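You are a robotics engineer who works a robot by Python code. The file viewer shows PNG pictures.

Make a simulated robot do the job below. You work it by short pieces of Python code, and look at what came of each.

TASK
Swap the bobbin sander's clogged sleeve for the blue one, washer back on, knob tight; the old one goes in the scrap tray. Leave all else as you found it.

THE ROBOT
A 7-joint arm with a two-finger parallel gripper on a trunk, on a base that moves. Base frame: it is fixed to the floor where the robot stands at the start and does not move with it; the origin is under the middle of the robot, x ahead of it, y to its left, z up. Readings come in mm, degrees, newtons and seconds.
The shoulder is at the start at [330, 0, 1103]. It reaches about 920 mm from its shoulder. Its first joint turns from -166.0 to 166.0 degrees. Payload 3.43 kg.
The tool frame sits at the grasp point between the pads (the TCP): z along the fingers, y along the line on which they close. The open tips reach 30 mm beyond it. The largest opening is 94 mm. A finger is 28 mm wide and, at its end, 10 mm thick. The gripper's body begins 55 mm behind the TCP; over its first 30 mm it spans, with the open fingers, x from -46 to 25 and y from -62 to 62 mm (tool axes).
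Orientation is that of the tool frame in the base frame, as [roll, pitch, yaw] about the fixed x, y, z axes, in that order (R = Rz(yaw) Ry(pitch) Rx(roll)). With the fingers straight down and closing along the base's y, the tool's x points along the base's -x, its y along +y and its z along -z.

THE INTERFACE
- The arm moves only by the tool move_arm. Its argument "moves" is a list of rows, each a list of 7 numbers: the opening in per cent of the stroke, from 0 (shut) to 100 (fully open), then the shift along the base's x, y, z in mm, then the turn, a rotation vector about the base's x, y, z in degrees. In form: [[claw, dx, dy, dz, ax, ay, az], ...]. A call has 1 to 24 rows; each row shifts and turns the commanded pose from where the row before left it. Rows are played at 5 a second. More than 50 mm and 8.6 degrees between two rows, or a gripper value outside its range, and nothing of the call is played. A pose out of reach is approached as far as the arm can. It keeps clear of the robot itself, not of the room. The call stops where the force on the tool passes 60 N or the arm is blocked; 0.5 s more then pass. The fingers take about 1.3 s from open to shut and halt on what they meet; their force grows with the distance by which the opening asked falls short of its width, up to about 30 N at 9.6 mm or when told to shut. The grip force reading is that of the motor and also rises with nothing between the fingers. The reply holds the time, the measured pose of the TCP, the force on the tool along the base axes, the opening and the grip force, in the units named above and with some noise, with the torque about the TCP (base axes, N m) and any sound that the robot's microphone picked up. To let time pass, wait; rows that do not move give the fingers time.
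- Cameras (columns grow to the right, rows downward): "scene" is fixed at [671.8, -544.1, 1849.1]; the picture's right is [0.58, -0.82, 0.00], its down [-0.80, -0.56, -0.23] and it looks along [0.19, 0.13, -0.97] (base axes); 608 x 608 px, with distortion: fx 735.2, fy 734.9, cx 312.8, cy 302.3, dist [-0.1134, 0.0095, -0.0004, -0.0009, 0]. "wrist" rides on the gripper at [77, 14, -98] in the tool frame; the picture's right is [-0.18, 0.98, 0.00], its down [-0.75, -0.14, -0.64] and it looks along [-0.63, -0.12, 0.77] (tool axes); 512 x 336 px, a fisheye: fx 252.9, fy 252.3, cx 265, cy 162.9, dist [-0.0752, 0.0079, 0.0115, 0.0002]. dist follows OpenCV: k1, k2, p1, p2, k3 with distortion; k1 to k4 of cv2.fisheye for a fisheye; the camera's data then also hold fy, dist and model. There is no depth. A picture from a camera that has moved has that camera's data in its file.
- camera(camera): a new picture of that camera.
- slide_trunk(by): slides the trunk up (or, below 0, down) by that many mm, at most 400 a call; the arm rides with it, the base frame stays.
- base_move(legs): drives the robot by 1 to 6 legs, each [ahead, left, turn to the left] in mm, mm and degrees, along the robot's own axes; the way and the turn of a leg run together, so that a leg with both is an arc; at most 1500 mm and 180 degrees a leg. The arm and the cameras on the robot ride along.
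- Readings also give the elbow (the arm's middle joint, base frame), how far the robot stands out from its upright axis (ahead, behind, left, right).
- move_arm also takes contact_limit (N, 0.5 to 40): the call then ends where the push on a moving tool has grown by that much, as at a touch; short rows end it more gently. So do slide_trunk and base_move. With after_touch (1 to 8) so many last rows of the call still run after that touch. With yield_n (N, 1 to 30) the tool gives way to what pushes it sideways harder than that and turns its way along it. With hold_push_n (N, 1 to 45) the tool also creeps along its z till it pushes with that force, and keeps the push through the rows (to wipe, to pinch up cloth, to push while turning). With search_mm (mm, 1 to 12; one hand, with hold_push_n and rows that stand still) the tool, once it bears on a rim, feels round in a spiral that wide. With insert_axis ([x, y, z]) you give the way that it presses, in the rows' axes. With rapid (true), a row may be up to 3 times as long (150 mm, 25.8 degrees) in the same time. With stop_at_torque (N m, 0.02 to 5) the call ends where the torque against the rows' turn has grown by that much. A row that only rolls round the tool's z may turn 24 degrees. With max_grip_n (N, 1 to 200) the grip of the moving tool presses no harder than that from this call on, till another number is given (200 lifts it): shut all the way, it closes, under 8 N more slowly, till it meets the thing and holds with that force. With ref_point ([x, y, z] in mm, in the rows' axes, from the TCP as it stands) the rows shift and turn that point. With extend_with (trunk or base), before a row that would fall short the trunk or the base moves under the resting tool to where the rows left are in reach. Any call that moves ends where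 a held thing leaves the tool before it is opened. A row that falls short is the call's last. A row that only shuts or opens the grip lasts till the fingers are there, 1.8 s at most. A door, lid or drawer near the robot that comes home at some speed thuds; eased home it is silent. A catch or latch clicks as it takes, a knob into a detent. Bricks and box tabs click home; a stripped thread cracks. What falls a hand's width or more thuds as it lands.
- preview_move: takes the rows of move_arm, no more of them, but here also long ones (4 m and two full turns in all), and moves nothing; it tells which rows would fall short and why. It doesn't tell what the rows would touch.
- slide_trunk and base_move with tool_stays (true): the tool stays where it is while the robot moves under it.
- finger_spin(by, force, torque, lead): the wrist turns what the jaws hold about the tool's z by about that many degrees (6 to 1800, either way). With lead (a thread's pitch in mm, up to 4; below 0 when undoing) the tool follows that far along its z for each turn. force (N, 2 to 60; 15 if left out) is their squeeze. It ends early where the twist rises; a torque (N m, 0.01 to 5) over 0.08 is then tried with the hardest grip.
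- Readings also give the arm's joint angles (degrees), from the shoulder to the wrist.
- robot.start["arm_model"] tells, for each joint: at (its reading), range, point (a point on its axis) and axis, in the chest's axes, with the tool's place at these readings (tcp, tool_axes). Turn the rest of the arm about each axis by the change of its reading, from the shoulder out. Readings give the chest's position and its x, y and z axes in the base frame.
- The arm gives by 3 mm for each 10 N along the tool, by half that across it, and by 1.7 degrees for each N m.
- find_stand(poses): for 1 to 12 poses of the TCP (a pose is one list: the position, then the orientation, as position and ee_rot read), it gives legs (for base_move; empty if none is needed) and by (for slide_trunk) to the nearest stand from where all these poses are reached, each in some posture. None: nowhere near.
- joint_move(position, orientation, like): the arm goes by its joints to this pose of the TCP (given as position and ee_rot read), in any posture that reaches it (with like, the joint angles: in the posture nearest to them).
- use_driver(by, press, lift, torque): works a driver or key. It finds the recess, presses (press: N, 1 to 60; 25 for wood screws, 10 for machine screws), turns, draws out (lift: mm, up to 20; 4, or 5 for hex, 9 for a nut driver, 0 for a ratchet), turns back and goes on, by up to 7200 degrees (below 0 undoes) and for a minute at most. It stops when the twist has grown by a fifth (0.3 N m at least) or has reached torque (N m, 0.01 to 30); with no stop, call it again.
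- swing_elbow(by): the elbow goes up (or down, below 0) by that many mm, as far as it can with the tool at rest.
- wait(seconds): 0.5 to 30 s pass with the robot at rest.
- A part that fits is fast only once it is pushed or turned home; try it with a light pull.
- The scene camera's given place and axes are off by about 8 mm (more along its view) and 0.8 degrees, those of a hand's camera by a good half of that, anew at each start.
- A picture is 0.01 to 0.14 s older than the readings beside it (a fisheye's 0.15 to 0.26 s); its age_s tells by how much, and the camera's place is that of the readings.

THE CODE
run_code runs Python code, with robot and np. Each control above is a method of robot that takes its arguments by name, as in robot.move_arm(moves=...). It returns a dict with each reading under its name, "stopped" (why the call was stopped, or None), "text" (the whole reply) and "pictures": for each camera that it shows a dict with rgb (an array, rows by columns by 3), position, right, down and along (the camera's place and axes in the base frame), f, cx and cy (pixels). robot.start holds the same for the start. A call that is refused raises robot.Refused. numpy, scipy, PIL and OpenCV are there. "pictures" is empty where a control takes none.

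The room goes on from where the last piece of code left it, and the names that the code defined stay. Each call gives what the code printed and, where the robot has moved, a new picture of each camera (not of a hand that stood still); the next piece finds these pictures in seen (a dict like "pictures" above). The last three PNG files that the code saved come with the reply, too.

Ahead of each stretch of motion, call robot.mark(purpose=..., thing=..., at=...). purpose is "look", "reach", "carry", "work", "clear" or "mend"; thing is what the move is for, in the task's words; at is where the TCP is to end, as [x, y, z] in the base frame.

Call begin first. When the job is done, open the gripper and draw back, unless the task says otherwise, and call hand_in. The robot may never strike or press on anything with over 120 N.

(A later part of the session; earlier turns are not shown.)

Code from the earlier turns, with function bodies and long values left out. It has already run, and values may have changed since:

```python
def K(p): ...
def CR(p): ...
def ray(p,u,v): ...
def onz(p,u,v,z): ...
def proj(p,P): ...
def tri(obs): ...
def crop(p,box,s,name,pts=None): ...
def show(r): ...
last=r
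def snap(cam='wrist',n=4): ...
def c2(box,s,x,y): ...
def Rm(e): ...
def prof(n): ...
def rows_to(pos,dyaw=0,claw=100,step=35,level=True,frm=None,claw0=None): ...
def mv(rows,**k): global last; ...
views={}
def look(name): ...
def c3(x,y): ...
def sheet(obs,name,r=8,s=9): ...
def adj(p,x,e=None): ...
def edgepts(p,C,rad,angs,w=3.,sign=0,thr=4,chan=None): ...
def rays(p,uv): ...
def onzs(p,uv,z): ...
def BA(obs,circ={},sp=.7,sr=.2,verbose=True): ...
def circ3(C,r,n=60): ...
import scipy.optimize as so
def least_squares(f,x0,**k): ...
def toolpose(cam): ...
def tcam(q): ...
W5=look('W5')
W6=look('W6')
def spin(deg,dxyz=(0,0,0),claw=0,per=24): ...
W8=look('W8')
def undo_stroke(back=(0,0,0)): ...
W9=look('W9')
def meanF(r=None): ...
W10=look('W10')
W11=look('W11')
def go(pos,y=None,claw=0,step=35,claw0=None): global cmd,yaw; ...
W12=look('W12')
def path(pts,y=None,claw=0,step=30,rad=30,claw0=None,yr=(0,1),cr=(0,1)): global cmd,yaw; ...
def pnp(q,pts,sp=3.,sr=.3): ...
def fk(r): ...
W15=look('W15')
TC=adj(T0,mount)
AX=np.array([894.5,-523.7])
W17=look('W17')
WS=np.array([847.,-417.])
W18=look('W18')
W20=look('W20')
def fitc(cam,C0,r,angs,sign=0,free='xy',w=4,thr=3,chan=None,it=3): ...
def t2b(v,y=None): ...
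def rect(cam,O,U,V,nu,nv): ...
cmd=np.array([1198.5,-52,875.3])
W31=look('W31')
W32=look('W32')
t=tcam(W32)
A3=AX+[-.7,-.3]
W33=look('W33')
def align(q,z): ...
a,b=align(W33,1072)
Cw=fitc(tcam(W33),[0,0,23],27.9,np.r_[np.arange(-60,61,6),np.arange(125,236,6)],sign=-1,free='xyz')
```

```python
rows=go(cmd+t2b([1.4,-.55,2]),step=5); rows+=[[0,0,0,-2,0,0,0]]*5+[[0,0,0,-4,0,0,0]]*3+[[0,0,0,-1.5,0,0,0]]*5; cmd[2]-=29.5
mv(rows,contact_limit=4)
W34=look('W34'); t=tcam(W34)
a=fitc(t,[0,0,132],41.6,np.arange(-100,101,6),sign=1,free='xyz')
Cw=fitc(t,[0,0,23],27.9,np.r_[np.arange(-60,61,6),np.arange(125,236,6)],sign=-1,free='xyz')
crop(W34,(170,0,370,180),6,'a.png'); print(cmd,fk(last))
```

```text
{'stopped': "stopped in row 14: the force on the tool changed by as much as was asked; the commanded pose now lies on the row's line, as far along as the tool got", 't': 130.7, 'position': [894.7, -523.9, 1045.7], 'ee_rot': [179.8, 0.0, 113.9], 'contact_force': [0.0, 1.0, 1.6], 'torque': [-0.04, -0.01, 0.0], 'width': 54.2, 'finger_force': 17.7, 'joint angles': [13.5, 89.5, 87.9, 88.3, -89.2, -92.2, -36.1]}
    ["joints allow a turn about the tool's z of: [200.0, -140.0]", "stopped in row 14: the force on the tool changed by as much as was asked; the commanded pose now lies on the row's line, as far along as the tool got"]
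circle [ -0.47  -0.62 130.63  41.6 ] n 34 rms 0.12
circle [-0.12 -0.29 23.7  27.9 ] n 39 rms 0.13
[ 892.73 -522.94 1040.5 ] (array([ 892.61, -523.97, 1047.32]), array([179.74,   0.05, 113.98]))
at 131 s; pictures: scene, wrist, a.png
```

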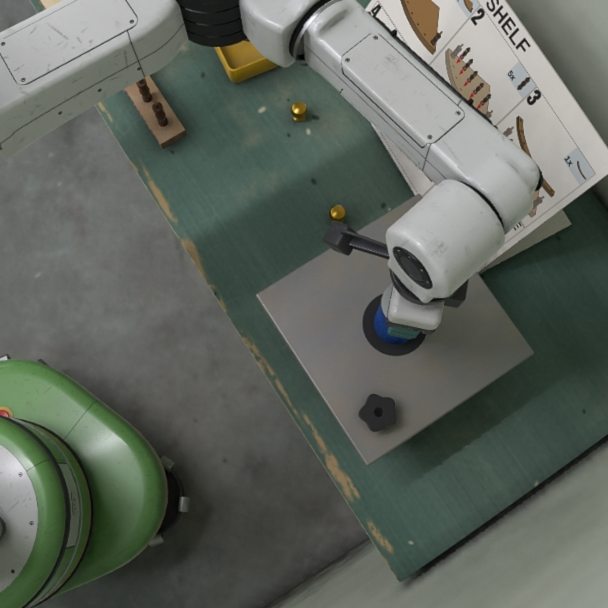

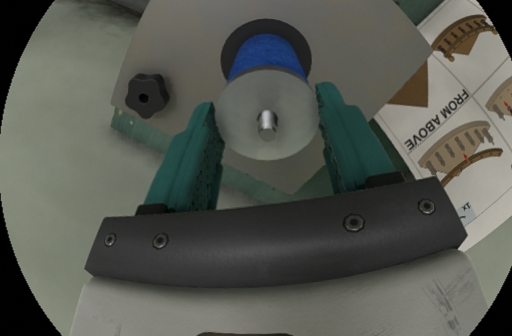

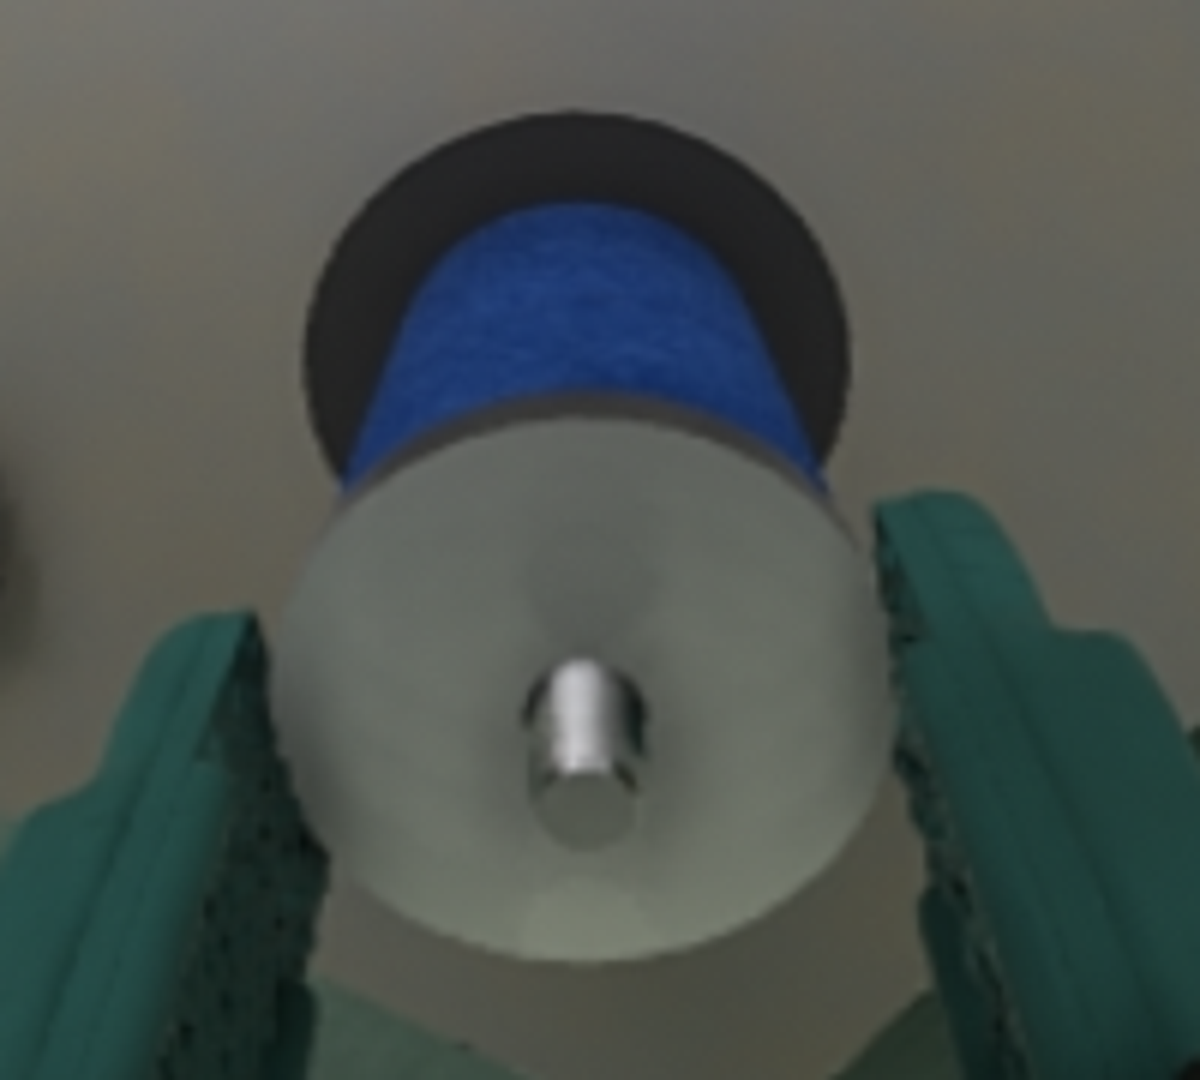

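```python
cmd=np.array([*AX,1045.3])
robot.mark(purpose='clear',thing='washer',at=[894,-524,1085])
mv([[72,0,0,0,0,0,0]])
robot.mark(purpose='reach',thing='sander knob',at=[786,-570,950])
K2=np.array([786.3,-569.6])
mv(path([[*AX,1092],[*K2,1092],[*K2,980]],y=204,claw=70,claw0=72,rad=28,yr=(.08,.66)))
W35=look('W35')
def knobfit(q,C0,a0=0,free='xyz',draw=None,cam=None):
    """fit the five-lobed outline of the knob's top (far side and flanks) in tool axes"""
    t=tcam(q) if cam is None else cam
    g=t['rgb'].astype(float).mean(2); x=np.array([*C0,a0],float)
    rr=lambda a,a0: 21.45+1.85*np.cos(5*np.radians(a-a0))
    for it in range(3):
        uv=np.concatenate([edgepts(t,x[:3],rr(a,x[3]),[a],w=4 if it==0 else 2,sign=1,thr=3).reshape(-1,2) for a in np.arange(104,257,4)])
        idx=['xyza'.index(c) for c in free+'a']
        def f(v):
            y=x.copy();y[idx]=v; P=onzs(t,uv,y[2])[:,:2]-y[:2]; return np.hypot(*P.T)-rr(np.degrees(np.arctan2(P[:,1],P[:,0])),y[3])
        s=so.least_squares(f,x[idx],loss='soft_l1',f_scale=.3); x[idx]=s.x
    print('knob',x,len(uv),'rms %.2f'%np.sqrt(np.mean(s.fun**2)))
    if draw:
        a=np.arange(0,360,4); crop(q,(170,0,370,180),6,draw,proj(t,x[:3]+rr(a,x[3])[:,None]*np.c_[np.cos(np.radians(a)),np.sin(np.radians(a)),0*a]))
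    return x
k=knobfit(W35,[0,0,42.5],free='xy',draw='a.png'); knobfit(W35,[0,0,42.5])
knobfit(W15,[0,0,12.5],free='xy',draw='b.png');knobfit(W15,[0,0,12.5]);knobfit(W12,[0,0,12.5],free='xy')
```

```text
{'stopped': None, 't': 131.8, 'position': [895.0, -524.0, 1045.2], 'ee_rot': [179.8, -0.1, 113.9], 'contact_force': [0.7, -0.9, -0.6], 'torque': [0.0, 0.0, -0.02], 'width': 67.4, 'finger_force': 0.0, 'joint angles': [13.5, 89.4, 87.9, 88.3, -89.1, -92.2, -36.0]}
    ['mean force: [-0.21, 0.0, 0.58]', "joints allow a turn about the tool's z of: [200.0, -140.0]"]
{'stopped': None, 't': 136.4, 'position': [783.3, -569.9, 979.6], 'ee_rot': [179.6, 0.1, -156.3], 'contact_force': [0.0, 0.0, 0.0], 'torque': [0.05, -0.01, 0.0], 'width': 67.4, 'finger_force': 0.2, 'joint angles': [26.9, 85.8, 94.2, 87.6, -86.2, -86.1, -138.8]}
    ["joints allow a turn about the tool's z of: [310.0, -30.0]"]
knob [-0.94 -1.92 42.5   2.21] 39 rms 0.43
knob [-2.68 -2.12 45.03  2.35] 39 rms 0.38
knob [ 0.77 -0.65 12.5   2.29] 39 rms 0.42
knob [-1.16 -0.94 14.73  2.26] 39 rms 0.36
knob [ 0.81 -1.   12.5   1.56] 38 rms 0.44
at 136 s; pictures: scene, wrist, a.png, b.png
```

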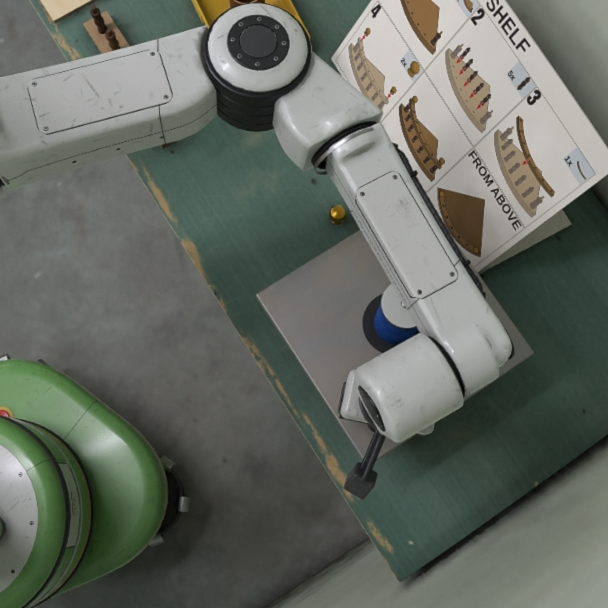

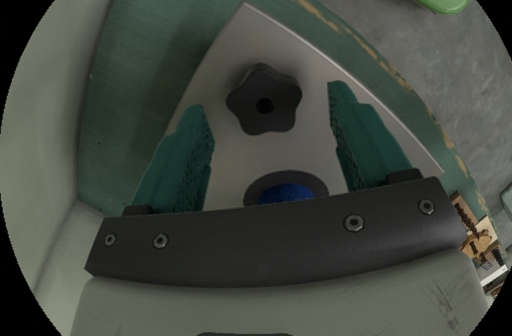

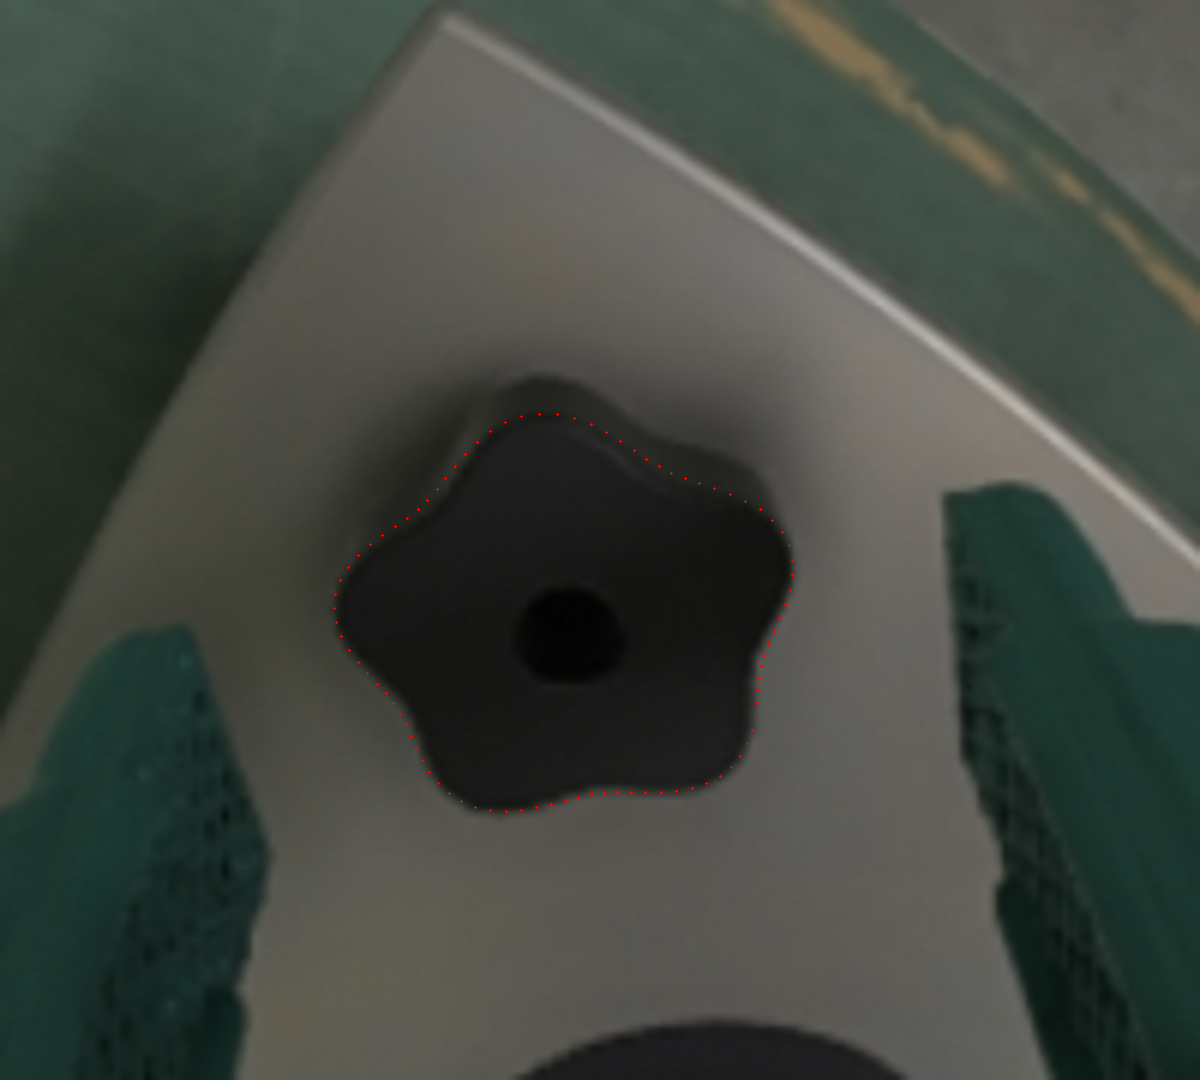

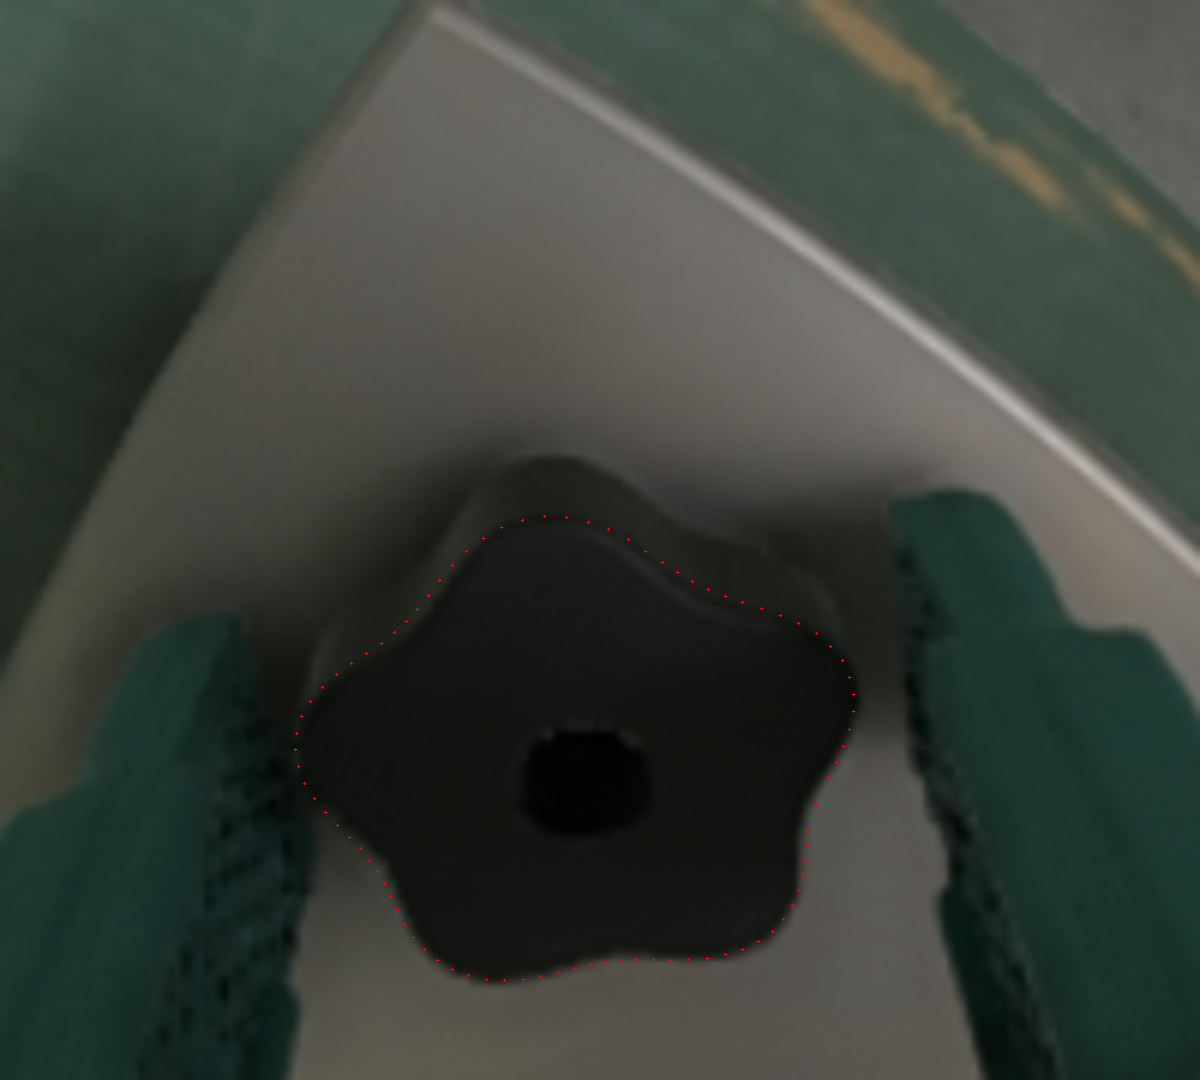

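```python
mv(go(cmd+t2b([-1.5,-1.0,30.2]),y=202.5,claw=60,claw0=70,step=9)+[[0]*7],max_grip_n=200)
W36=look('W36'); k=knobfit(W36,[0,0,12.5],free='xy',draw='a.png'); knobfit(W36,[0,0,12.5]); knobfit(W12,[0,0,12.5])
```

```text
{'stopped': None, 't': 138.8, 'position': [785.3, -569.8, 950.6], 'ee_rot': [179.5, 0.2, -157.4], 'contact_force': [0.0, -0.8, -0.5], 'torque': [0.03, 0.0, 0.0], 'width': 43.1, 'finger_force': 30.1, 'joint angles': [27.1, 83.0, 95.6, 86.3, -83.6, -84.4, -137.1]}
    ["joints allow a turn about the tool's z of: [310.0, -30.0]"]
knob [-0.18 -0.78 12.5   0.29] 38 rms 0.38
knob [-0.65 -0.81 13.05  0.47] 37 rms 0.35
knob [-1.26 -1.03 14.94  1.95] 38 rms 0.40
at 139 s; pictures: scene, wrist, a.png
```

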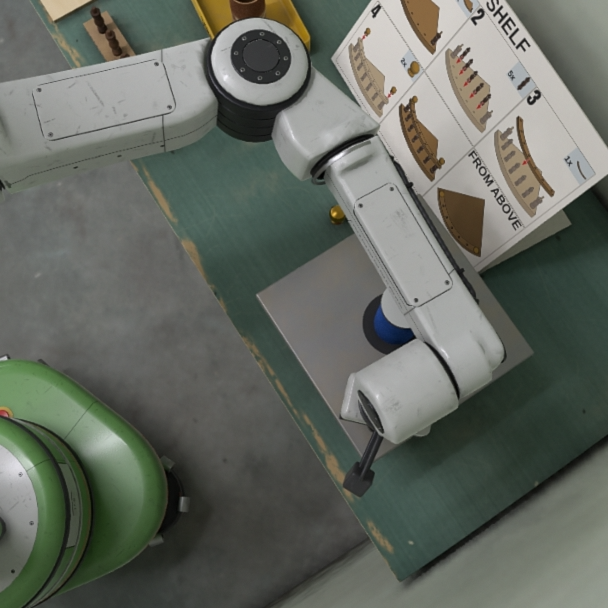

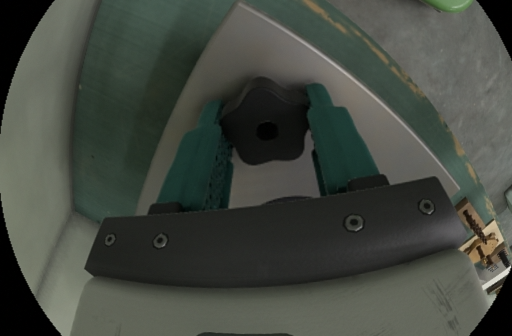

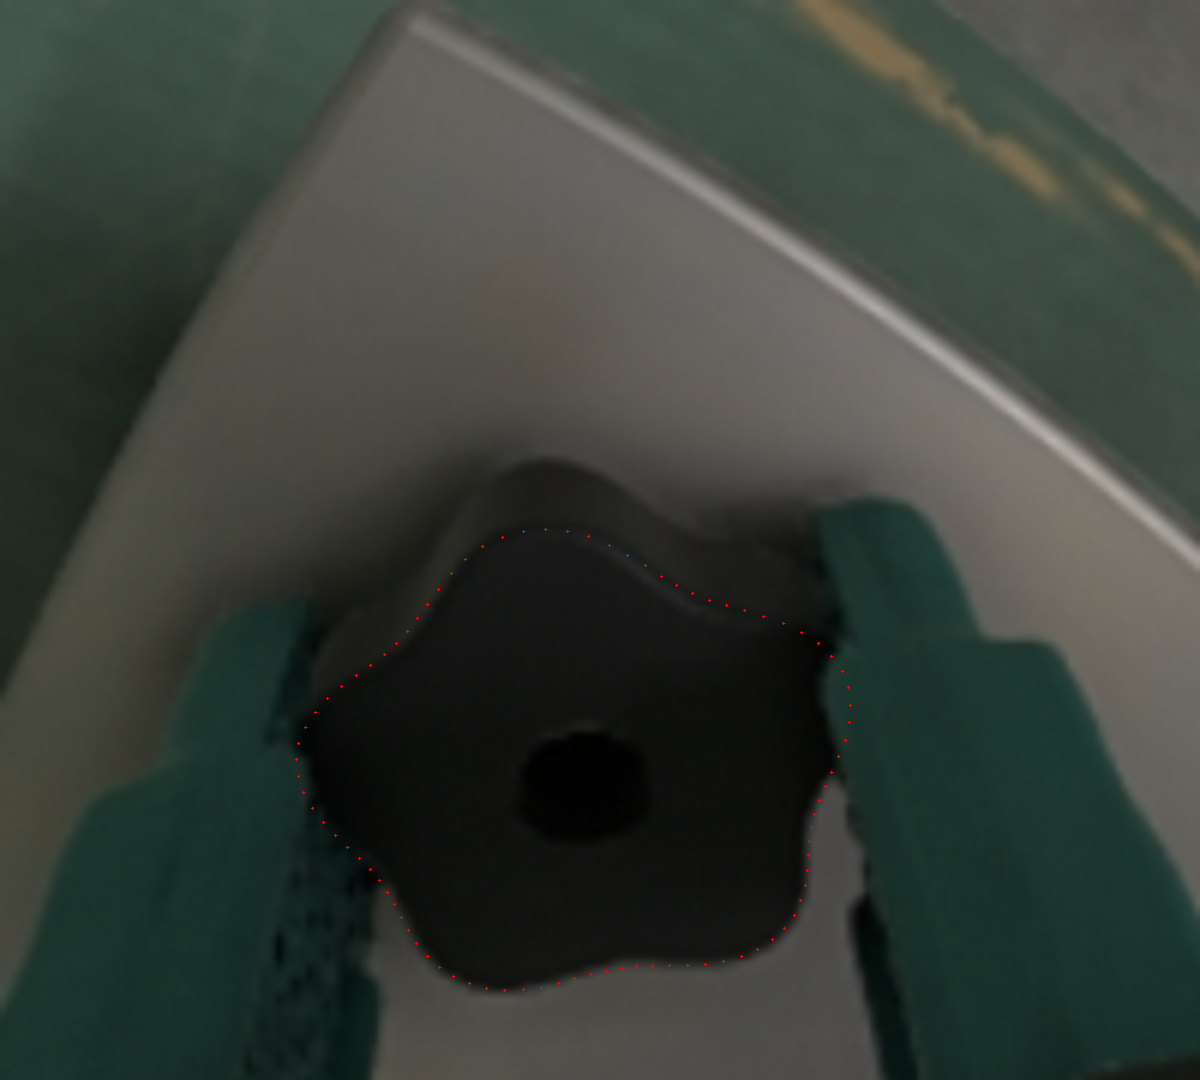

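```python
robot.mark(purpose='carry',thing='sander knob',at=[894,-524,1066])
A4=AX+[.5,0]
rows=path([[*cmd[:2],1095],[*A4,1095],[*A4,1078]],y=216,rad=35)
mv(rows)
W37=look('W37')
def align2(q,z):
    t=tcam(q)
    a=fitc(t,[0,0,z-913.4],41.6,np.arange(-90,91,6),sign=1,free='xyz')
    b=fitc(t,[0,0,a[2]-107],27.9,np.arange(-54,55,4),sign=-1,free='xy',w=2.5)
    k=knobfit(q,[0,0,12.5],free='xy'); print('washer-knob',b[:2]-k[:2])
    return a,b,k
a,b,k=align2(W37,1078); 
for q,z in ((W11,1067.5),(W12,1090),(W10,1065),(W9,1061.5),(W8,1060)): align2(q,z)
crop(W37,(170,0,370,180),6,'a.png',proj(TC,np.r_[circ3(b,27.9),circ3(a,41.6)]))
```

```text
{'stopped': None, 't': 141.5, 'position': [892.7, -524.7, 1079.3], 'ee_rot': [179.8, 0.2, -144.3], 'contact_force': [0.3, 0.1, -0.8], 'torque': [0.0, 0.01, -0.01], 'width': 43.1, 'finger_force': 30.4, 'joint angles': [13.8, 93.0, 86.8, 87.6, -92.9, -93.6, -137.7]}
    ["joints allow a turn about the tool's z of: [310.0, -30.0]"]
circle [  0.04  -1.23 163.98  41.6 ] n 31 rms 0.13
circle [-0.58 -0.05 56.98 27.9 ] n 27 rms 0.10
knob [-0.12 -0.77 12.5   0.29] 39 rms 0.41
washer-knob [-0.46  0.72]
circle [  0.35  -1.87 153.9   41.6 ] n 31 rms 0.13
circle [ 0.39 -1.3  46.9  27.9 ] n 25 rms 0.15
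knob [ 0.83 -0.84 12.5   1.96] 36 rms 0.38
washer-knob [-0.43 -0.47]
circle [  0.05  -1.81 176.16  41.6 ] n 31 rms 0.11
circle [ 0.17 -1.36 69.16 27.9 ] n 28 rms 0.08
knob [ 0.81 -1.   12.5   1.56] 38 rms 0.44
washer-knob [-0.65 -0.36]
circle [  1.04  -1.01 150.22  41.6 ] n 31 rms 0.13
circle [ 0.78 -0.76 43.22 27.9 ] n 24 rms 0.11
knob [ 1.55 -0.89 12.5   1.78] 37 rms 0.39
washer-knob [-0.77  0.12]
circle [  1.69  -0.99 145.11  41.6 ] n 31 rms 0.13
circle [ 0.98 -0.83 38.11 27.9 ] n 23 rms 0.08
knob [-0.07 -1.08 12.5   2.51] 38 rms 0.37
washer-knob [1.06 0.25]
circle [  1.46  -0.95 144.19  41.6 ] n 31 rms 0.09
circle [ 0.85 -0.78 37.19 27.9 ] n 24 rms 0.12
knob [ 0.19 -0.99 12.5   2.55] 37 rms 0.39
washer-knob [0.66 0.21]
at 142 s; pictures: scene, wrist, a.png
```

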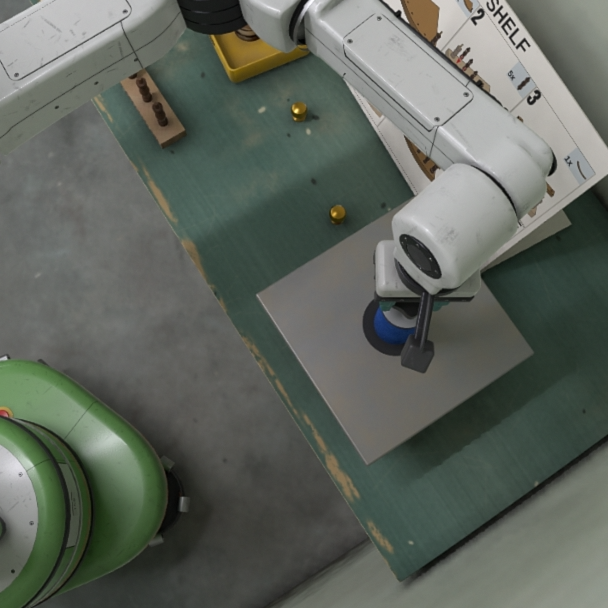

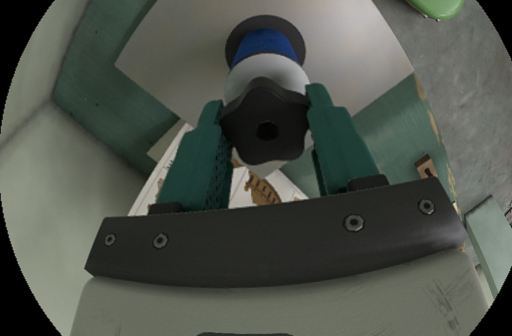

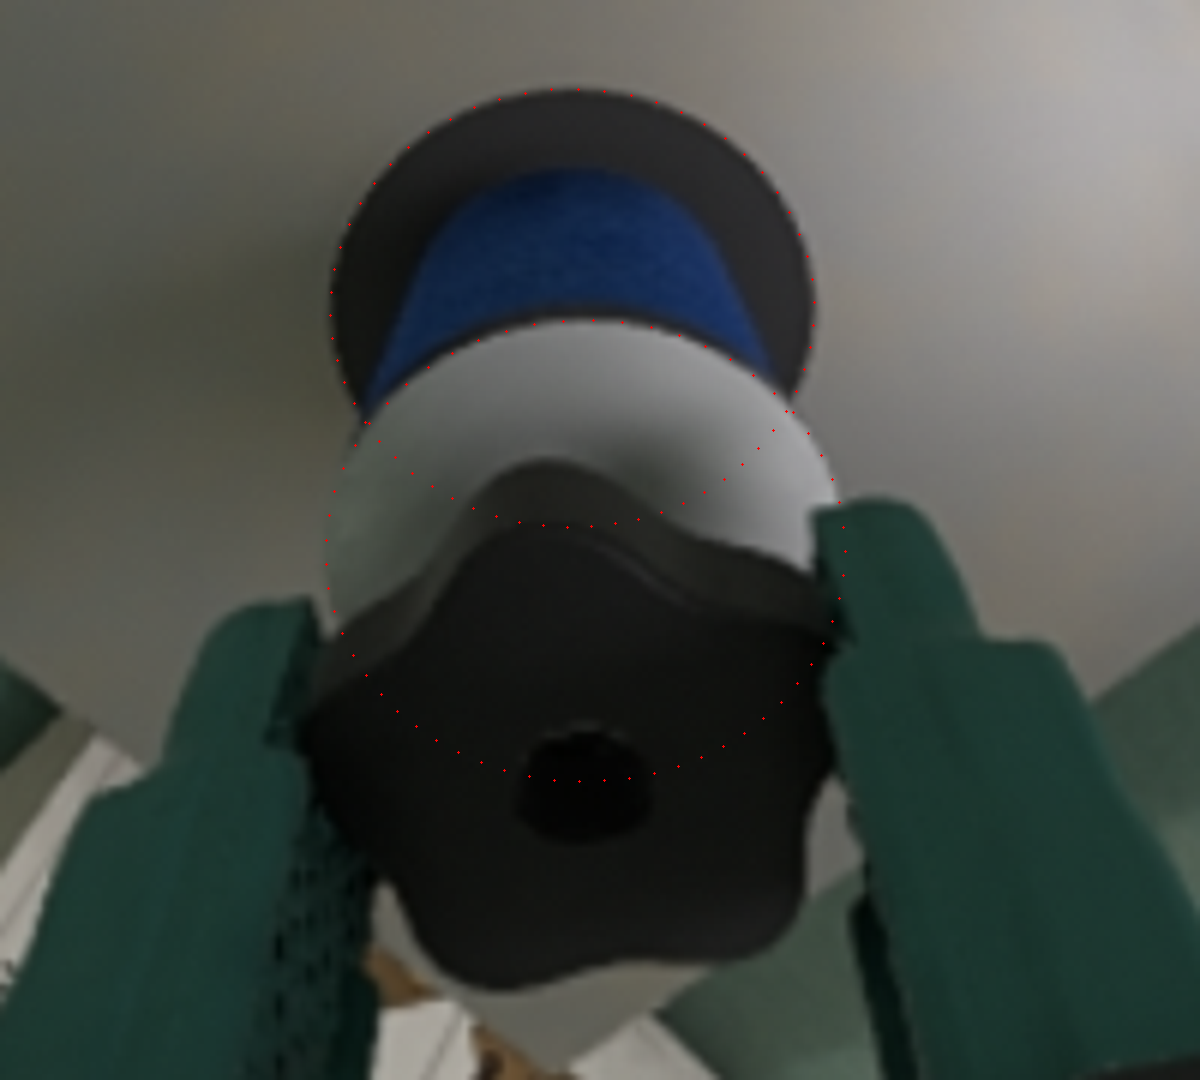

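```python
rows=go(cmd+t2b([-.2,.2,2]),step=5)+[[0,0,0,-1.5,0,0,0]]*11
mv(rows,contact_limit=4)
W38=look('W38'); a,b,k=align2(W38,1066); print(fk(last))
crop(W38,(170,0,370,180),6,'a.png')
```

```text
{'stopped': "stopped in row 7: the force on the tool changed by as much as was asked; the commanded pose now lies on the row's line, as far along as the tool got", 't': 143.4, 'position': [893.7, -523.6, 1070.8], 'ee_rot': [179.7, 0.2, -144.3], 'contact_force': [0.7, -0.8, -0.9], 'torque': [0.0, 0.0, 0.01], 'width': 43.1, 'finger_force': 29.8, 'joint angles': [13.6, 92.3, 87.1, 87.7, -92.3, -93.3, -137.7]}
    ["joints allow a turn about the tool's z of: [310.0, -30.0]", "stopped in row 7: the force on the tool changed by as much as was asked; the commanded pose now lies on the row's line, as far along as the tool got"]
circle [  0.03  -1.13 156.98  41.6 ] n 31 rms 0.15
circle [-0.56 -0.02 49.98 27.9 ] n 26 rms 0.12
knob [-0.12 -0.69 12.5   0.69] 38 rms 0.36
washer-knob [-0.44  0.67]
(array([ 894.65, -523.22, 1072.91]), array([ 179.7 ,    0.16, -144.08]))
at 143 s; pictures: scene, wrist, a.png
```

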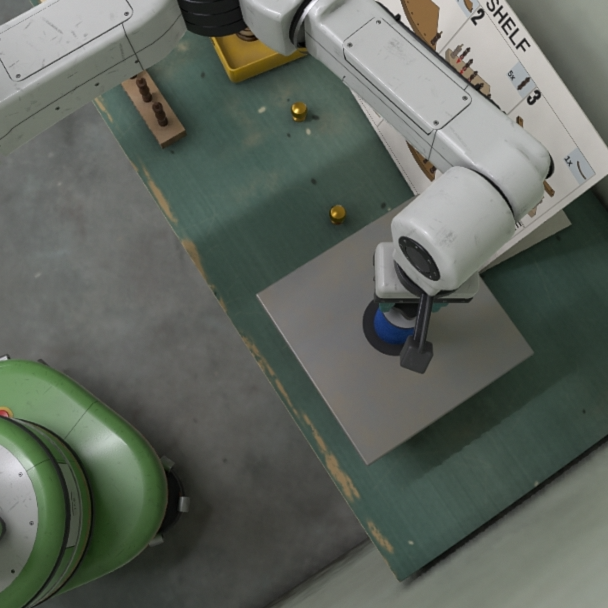

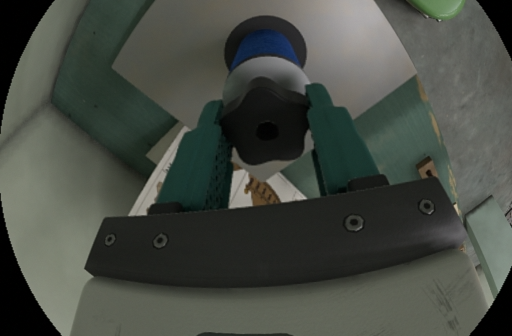

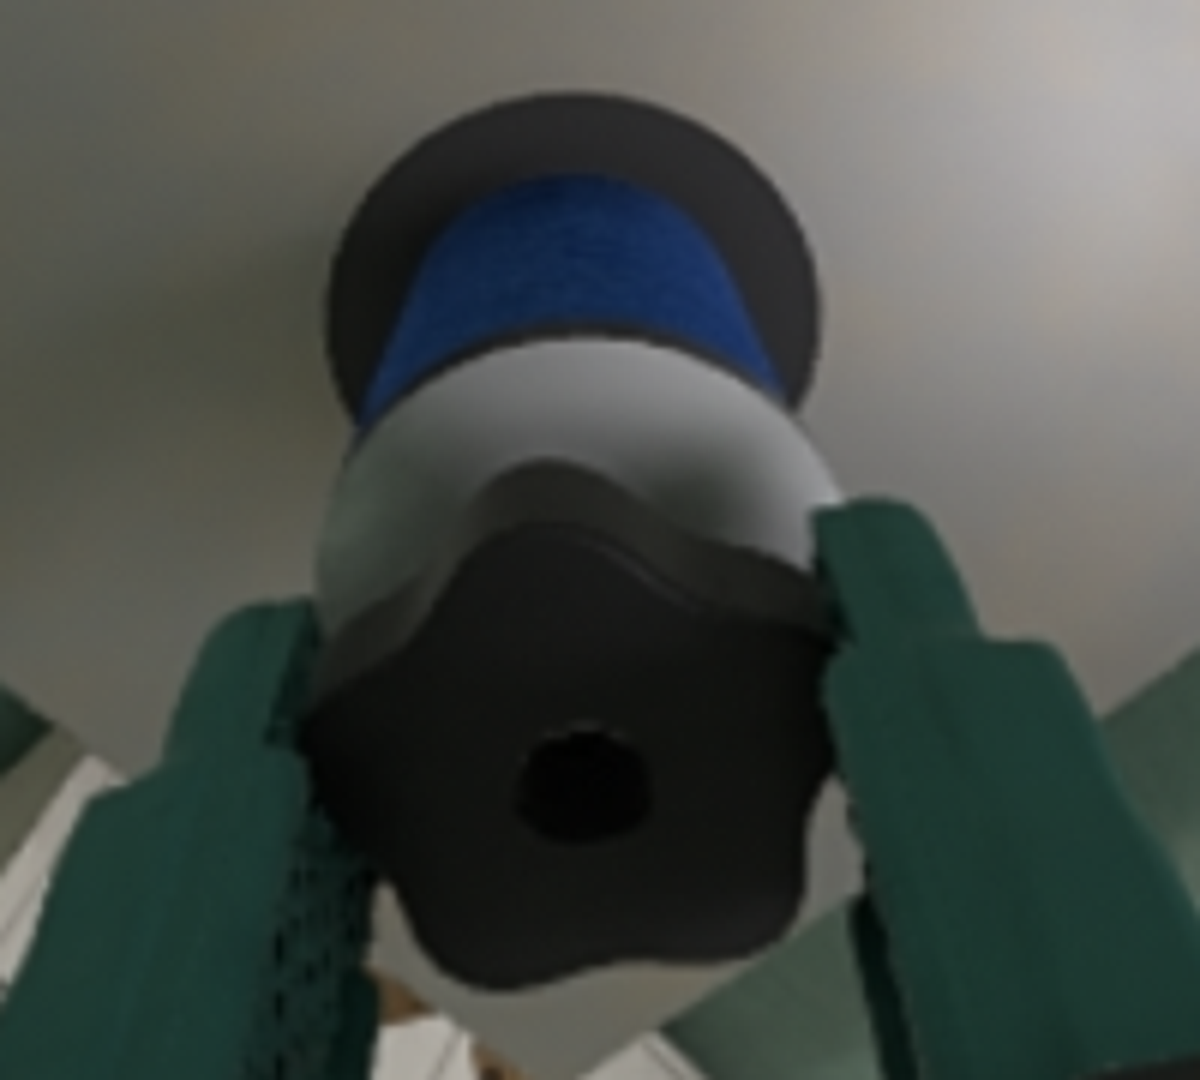

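```python
robot.mark(purpose='work',thing='sander knob',at=[894,-524,1065])
mv([[0,0,0,-1,0,0,0]]*3+[[0]*7]*4)
W39=look('W39'); a,b,k=align2(W39,1069); print(fk(last))
for q in (W5,W6): fitc(tcam(q),[0,0,143],41.6,np.arange(-90,91,6),sign=1,free='xyz')
```

```text
{'stopped': None, 't': 144.8, 'position': [895.1, -523.9, 1069.8], 'ee_rot': [179.7, 0.3, -144.0], 'contact_force': [1.8, 2.5, 1.5], 'torque': [0.08, -0.08, 0.04], 'width': 43.1, 'finger_force': 29.8, 'joint angles': [13.7, 92.2, 87.3, 87.8, -92.0, -93.2, -137.8]}
    ['mean force: [2.25, 1.32, 0.48]', "joints allow a turn about the tool's z of: [310.0, -30.0]"]
circle [  0.53  -1.23 154.28  41.6 ] n 31 rms 0.13
circle [-0.55 -0.1  47.28 27.9 ] n 26 rms 0.11
knob [-0.13 -0.68 12.5   0.67] 38 rms 0.36
washer-knob [-0.41  0.58]
(array([ 894.37, -523.29, 1070.66]), array([ 179.79,    0.37, -144.15]))
circle [ -0.02  -0.51 145.39  41.6 ] n 31 rms 0.10
circle [  1.06  -1.03 142.65  41.6 ] n 31 rms 0.11
at 145 s; pictures: scene, wrist
```

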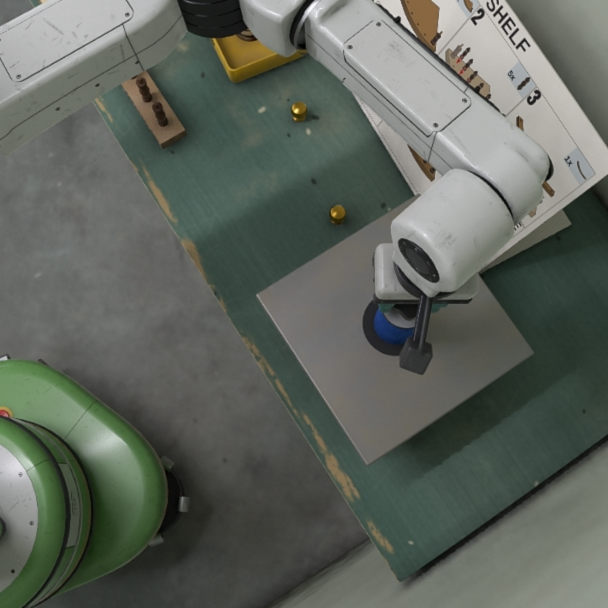

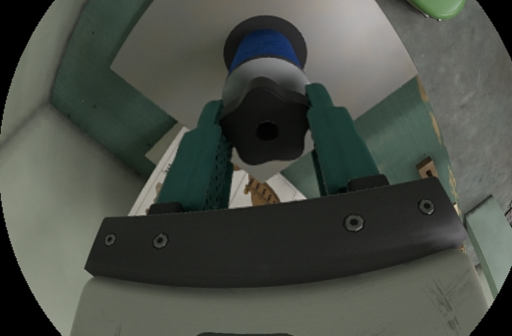

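```python
mv([[0,.35,.2,-1,0,0,0]]+[[0,0,0,-1,0,0,0]]*4+[[0]*7]*3)
W40=look('W40'); a,b,k=align2(W40,1065); print(fk(last))
```

```text
{'stopped': None, 't': 146.5, 'position': [895.0, -521.8, 1064.4], 'ee_rot': [179.7, 0.3, -144.1], 'contact_force': [3.4, 1.5, -0.7], 'torque': [0.04, -0.05, -0.02], 'width': 43.1, 'finger_force': 30.1, 'joint angles': [13.6, 91.7, 87.5, 87.8, -91.6, -93.0, -137.7]}
    ['mean force: [2.65, 1.07, 0.87]', "joints allow a turn about the tool's z of: [310.0, -30.0]"]
circle [  1.06  -1.01 149.17  41.6 ] n 31 rms 0.14
circle [ 0.18  0.16 42.17 27.9 ] n 26 rms 0.11
knob [-0.1  -0.73 12.5   0.74] 39 rms 0.40
washer-knob [0.28 0.89]
(array([ 895.25, -522.84, 1065.83]), array([ 179.71,    0.32, -144.12]))
at 147 s; pictures: scene, wrist
```

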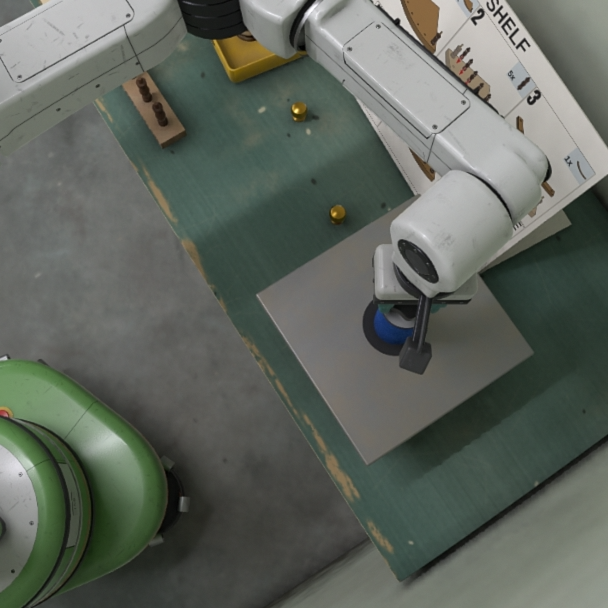

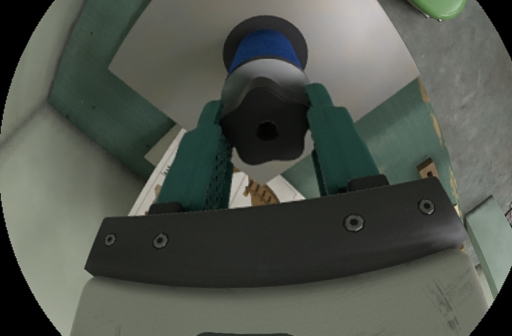

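```python
mv([[0,.2,.1,-.9,0,0,0],[0,0,0,-.9,0,0,0]])
mv(spin(-288,(0,0,-1.2),per=20)+[[0]*7]*3,stop_at_torque=.4)
def dist(name,z=147):
    q=look(name); return fitc(tcam(q),[0,0,z],41.6,np.arange(-90,91,6),sign=1,free='xyz')
dist('W41'); print(fk(last)); crop(views['W41'],(170,0,370,180),6,'a.png')
```

```text
{'stopped': None, 't': 147.0, 'position': [895.0, -521.8, 1064.4], 'ee_rot': [179.8, 0.3, -144.1], 'contact_force': [4.0, -0.5, 4.7], 'torque': [0.06, -0.07, 0.02], 'width': 43.1, 'finger_force': 30.2, 'joint angles': [13.6, 91.7, 87.5, 87.9, -91.5, -92.9, -137.7]}
    ["joints allow a turn about the tool's z of: [310.0, -30.0]"]
{'stopped': None, 't': 150.7, 'position': [893.1, -523.5, 1063.1], 'ee_rot': [179.7, 0.0, -72.0], 'contact_force': [1.0, 1.6, 5.1], 'torque': [0.01, -0.01, 0.05], 'width': 43.1, 'finger_force': 30.0, 'joint angles': [13.5, 89.6, 85.4, 88.0, -89.8, -94.6, 150.1]}
    ['mean force: [0.84, 0.99, 5.57]', "joints allow a turn about the tool's z of: [20.0, -320.0]"]
circle [  0.74  -1.08 148.07  41.6 ] n 31 rms 0.11
(array([ 894.15, -522.79, 1064.23]), array([179.7 ,   0.19, -71.94]))
at 151 s; pictures: scene, wrist, a.png
```

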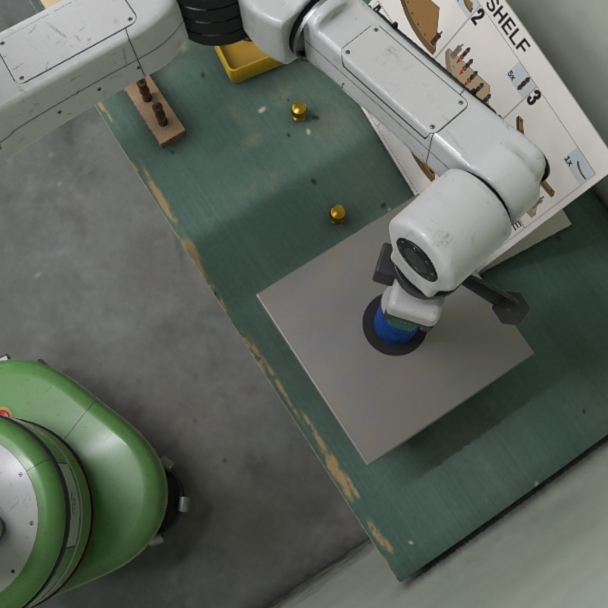

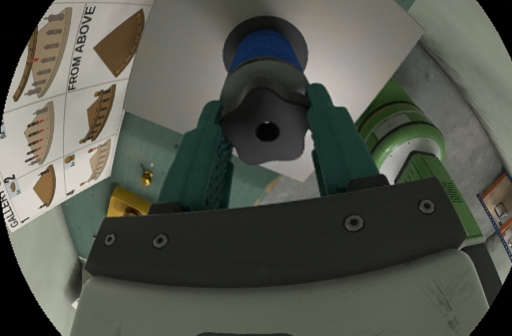

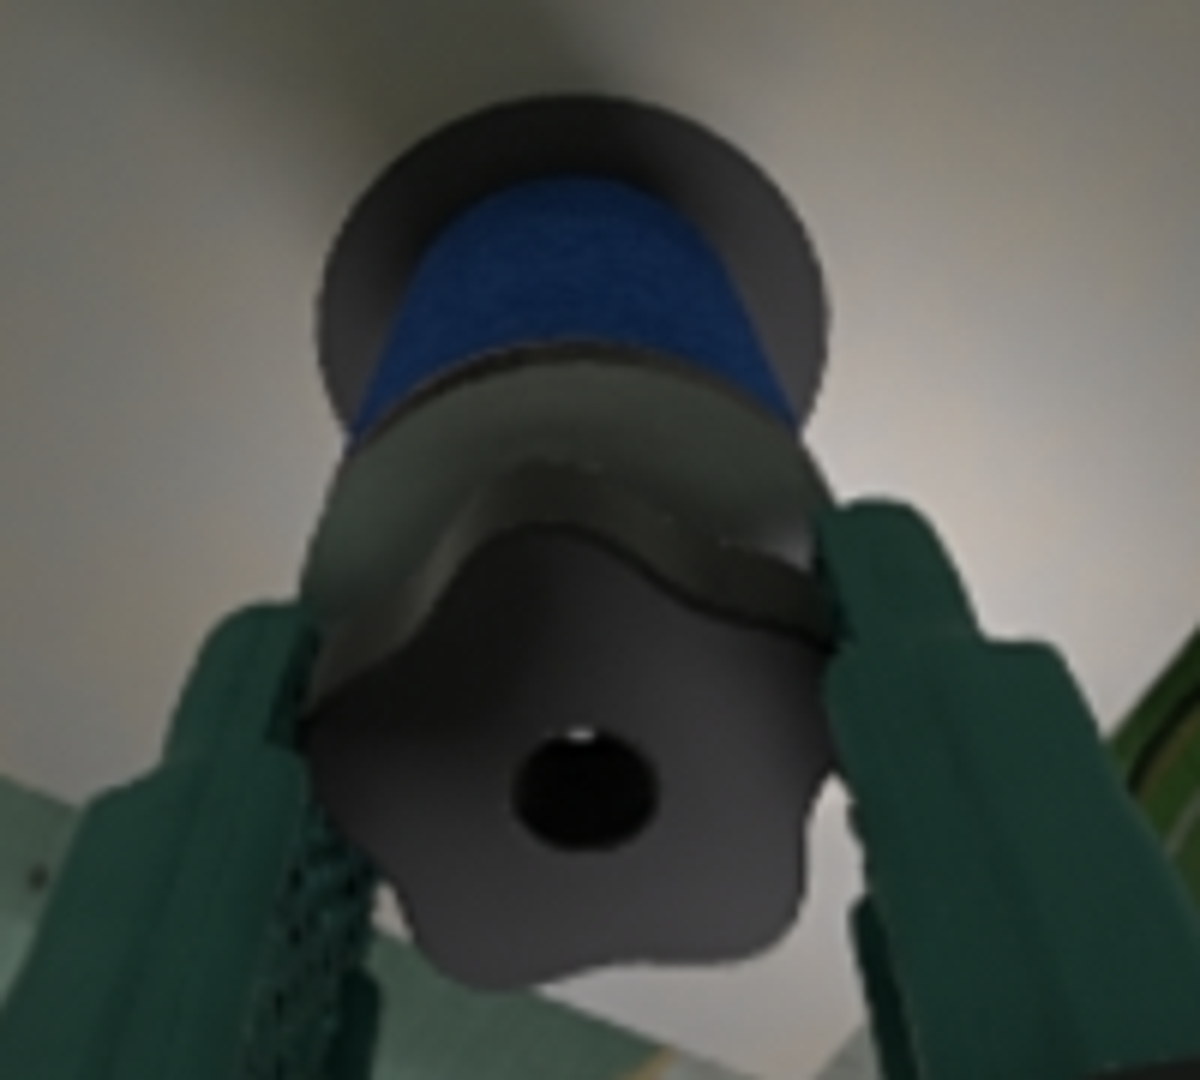

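```python
tight=288
for i in range(3):
    up=float(np.clip(meanF()[2]*.3,-1,2))
    mv([[0,0,0,up,0,0,0]]*(abs(up)>.8)+[[60,0,0,0,0,0,0]]+spin(288,(0,0,0 if abs(up)>.8 else up),claw=60)+[[60,0,0,0,0,0,0],[0]*7])
    mv(spin(-288,(0,0,-1.3))+[[0]*7]*2,stop_at_torque=.35); tight+=288
    dist('W42')
    if last['stopped']: break
print(tight); knobfit(views['W42'],[0,0,12.5],free='xy',draw='a.png')
```

```text
{'stopped': None, 't': 155.9, 'position': [893.6, -523.7, 1063.0], 'ee_rot': [179.8, 0.0, -143.9], 'contact_force': [0.7, -2.6, 0.3], 'torque': [0.03, 0.0, -0.05], 'width': 43.1, 'finger_force': 29.7, 'joint angles': [13.8, 87.7, 83.1, 87.9, -87.6, -96.9, -137.8]}
    ['mean force: [0.53, -1.29, 0.33]', "joints allow a turn about the tool's z of: [310.0, -30.0]"]
{'stopped': None, 't': 158.8, 'position': [894.3, -524.0, 1062.3], 'ee_rot': [179.7, 0.1, -72.1], 'contact_force': [-0.3, 0.7, 3.4], 'torque': [0.0, 0.0, 0.05], 'width': 43.1, 'finger_force': 30.3, 'joint angles': [14.0, 84.9, 80.1, 88.1, -84.8, -99.5, 150.5]}
    ['mean force: [-0.58, 0.39, 3.08]', "joints allow a turn about the tool's z of: [20.0, -320.0]"]
circle [  0.11  -1.11 147.13  41.6 ] n 31 rms 0.13
{'stopped': None, 't': 163.6, 'position': [894.5, -524.1, 1062.6], 'ee_rot': [179.6, 0.0, -144.1], 'contact_force': [1.2, -2.9, 1.1], 'torque': [0.02, 0.0, -0.02], 'width': 43.1, 'finger_force': 29.5, 'joint angles': [14.7, 82.1, 76.7, 87.9, -81.7, -103.2, -137.1]}
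    ['mean force: [0.27, -0.49, 0.46]', "joints allow a turn about the tool's z of: [310.0, -30.0]"]
{'stopped': None, 't': 166.5, 'position': [893.6, -523.8, 1062.0], 'ee_rot': [179.5, 0.0, -72.0], 'contact_force': [-1.4, -0.6, 0.6], 'torque': [0.0, -0.03, 0.05], 'width': 43.1, 'finger_force': 29.8, 'joint angles': [13.6, 88.1, 83.6, 88.0, -88.3, -96.0, 150.3]}
    ['mean force: [-1.58, -2.15, 0.46]', "joints allow a turn about the tool's z of: [20.0, -320.0]"]
circle [ -0.28  -1.52 146.27  41.6 ] n 31 rms 0.13
{'stopped': None, 't': 171.6, 'position': [894.0, -523.4, 1061.6], 'ee_rot': [179.6, 0.0, -143.8], 'contact_force': [-1.4, 0.8, 0.0], 'torque': [-0.02, -0.03, -0.04], 'width': 43.1, 'finger_force': 29.9, 'joint angles': [14.3, 84.0, 79.2, 87.9, -83.7, -100.9, -137.6]}
    ['mean force: [-0.06, 0.4, 0.13]', "joints allow a turn about the tool's z of: [310.0, -30.0]"]
{'stopped': None, 't': 174.5, 'position': [892.8, -523.1, 1059.8], 'ee_rot': [179.6, 0.0, -72.2], 'contact_force': [-2.3, -2.2, -0.5], 'torque': [0.13, 0.1, 0.05], 'width': 43.1, 'finger_force': 30.2, 'joint angles': [13.5, 88.0, 84.4, 88.2, -88.2, -95.3, 150.4]}
    ['mean force: [-2.56, -1.73, 0.03]', "joints allow a turn about the tool's z of: [20.0, -320.0]"]
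circle [  0.65  -1.38 144.66  41.6 ] n 31 rms 0.13
1152
knob [-0.44 -0.9  12.5   0.98] 39 rms 0.39
at 175 s; pictures: scene, wrist, a.png
```

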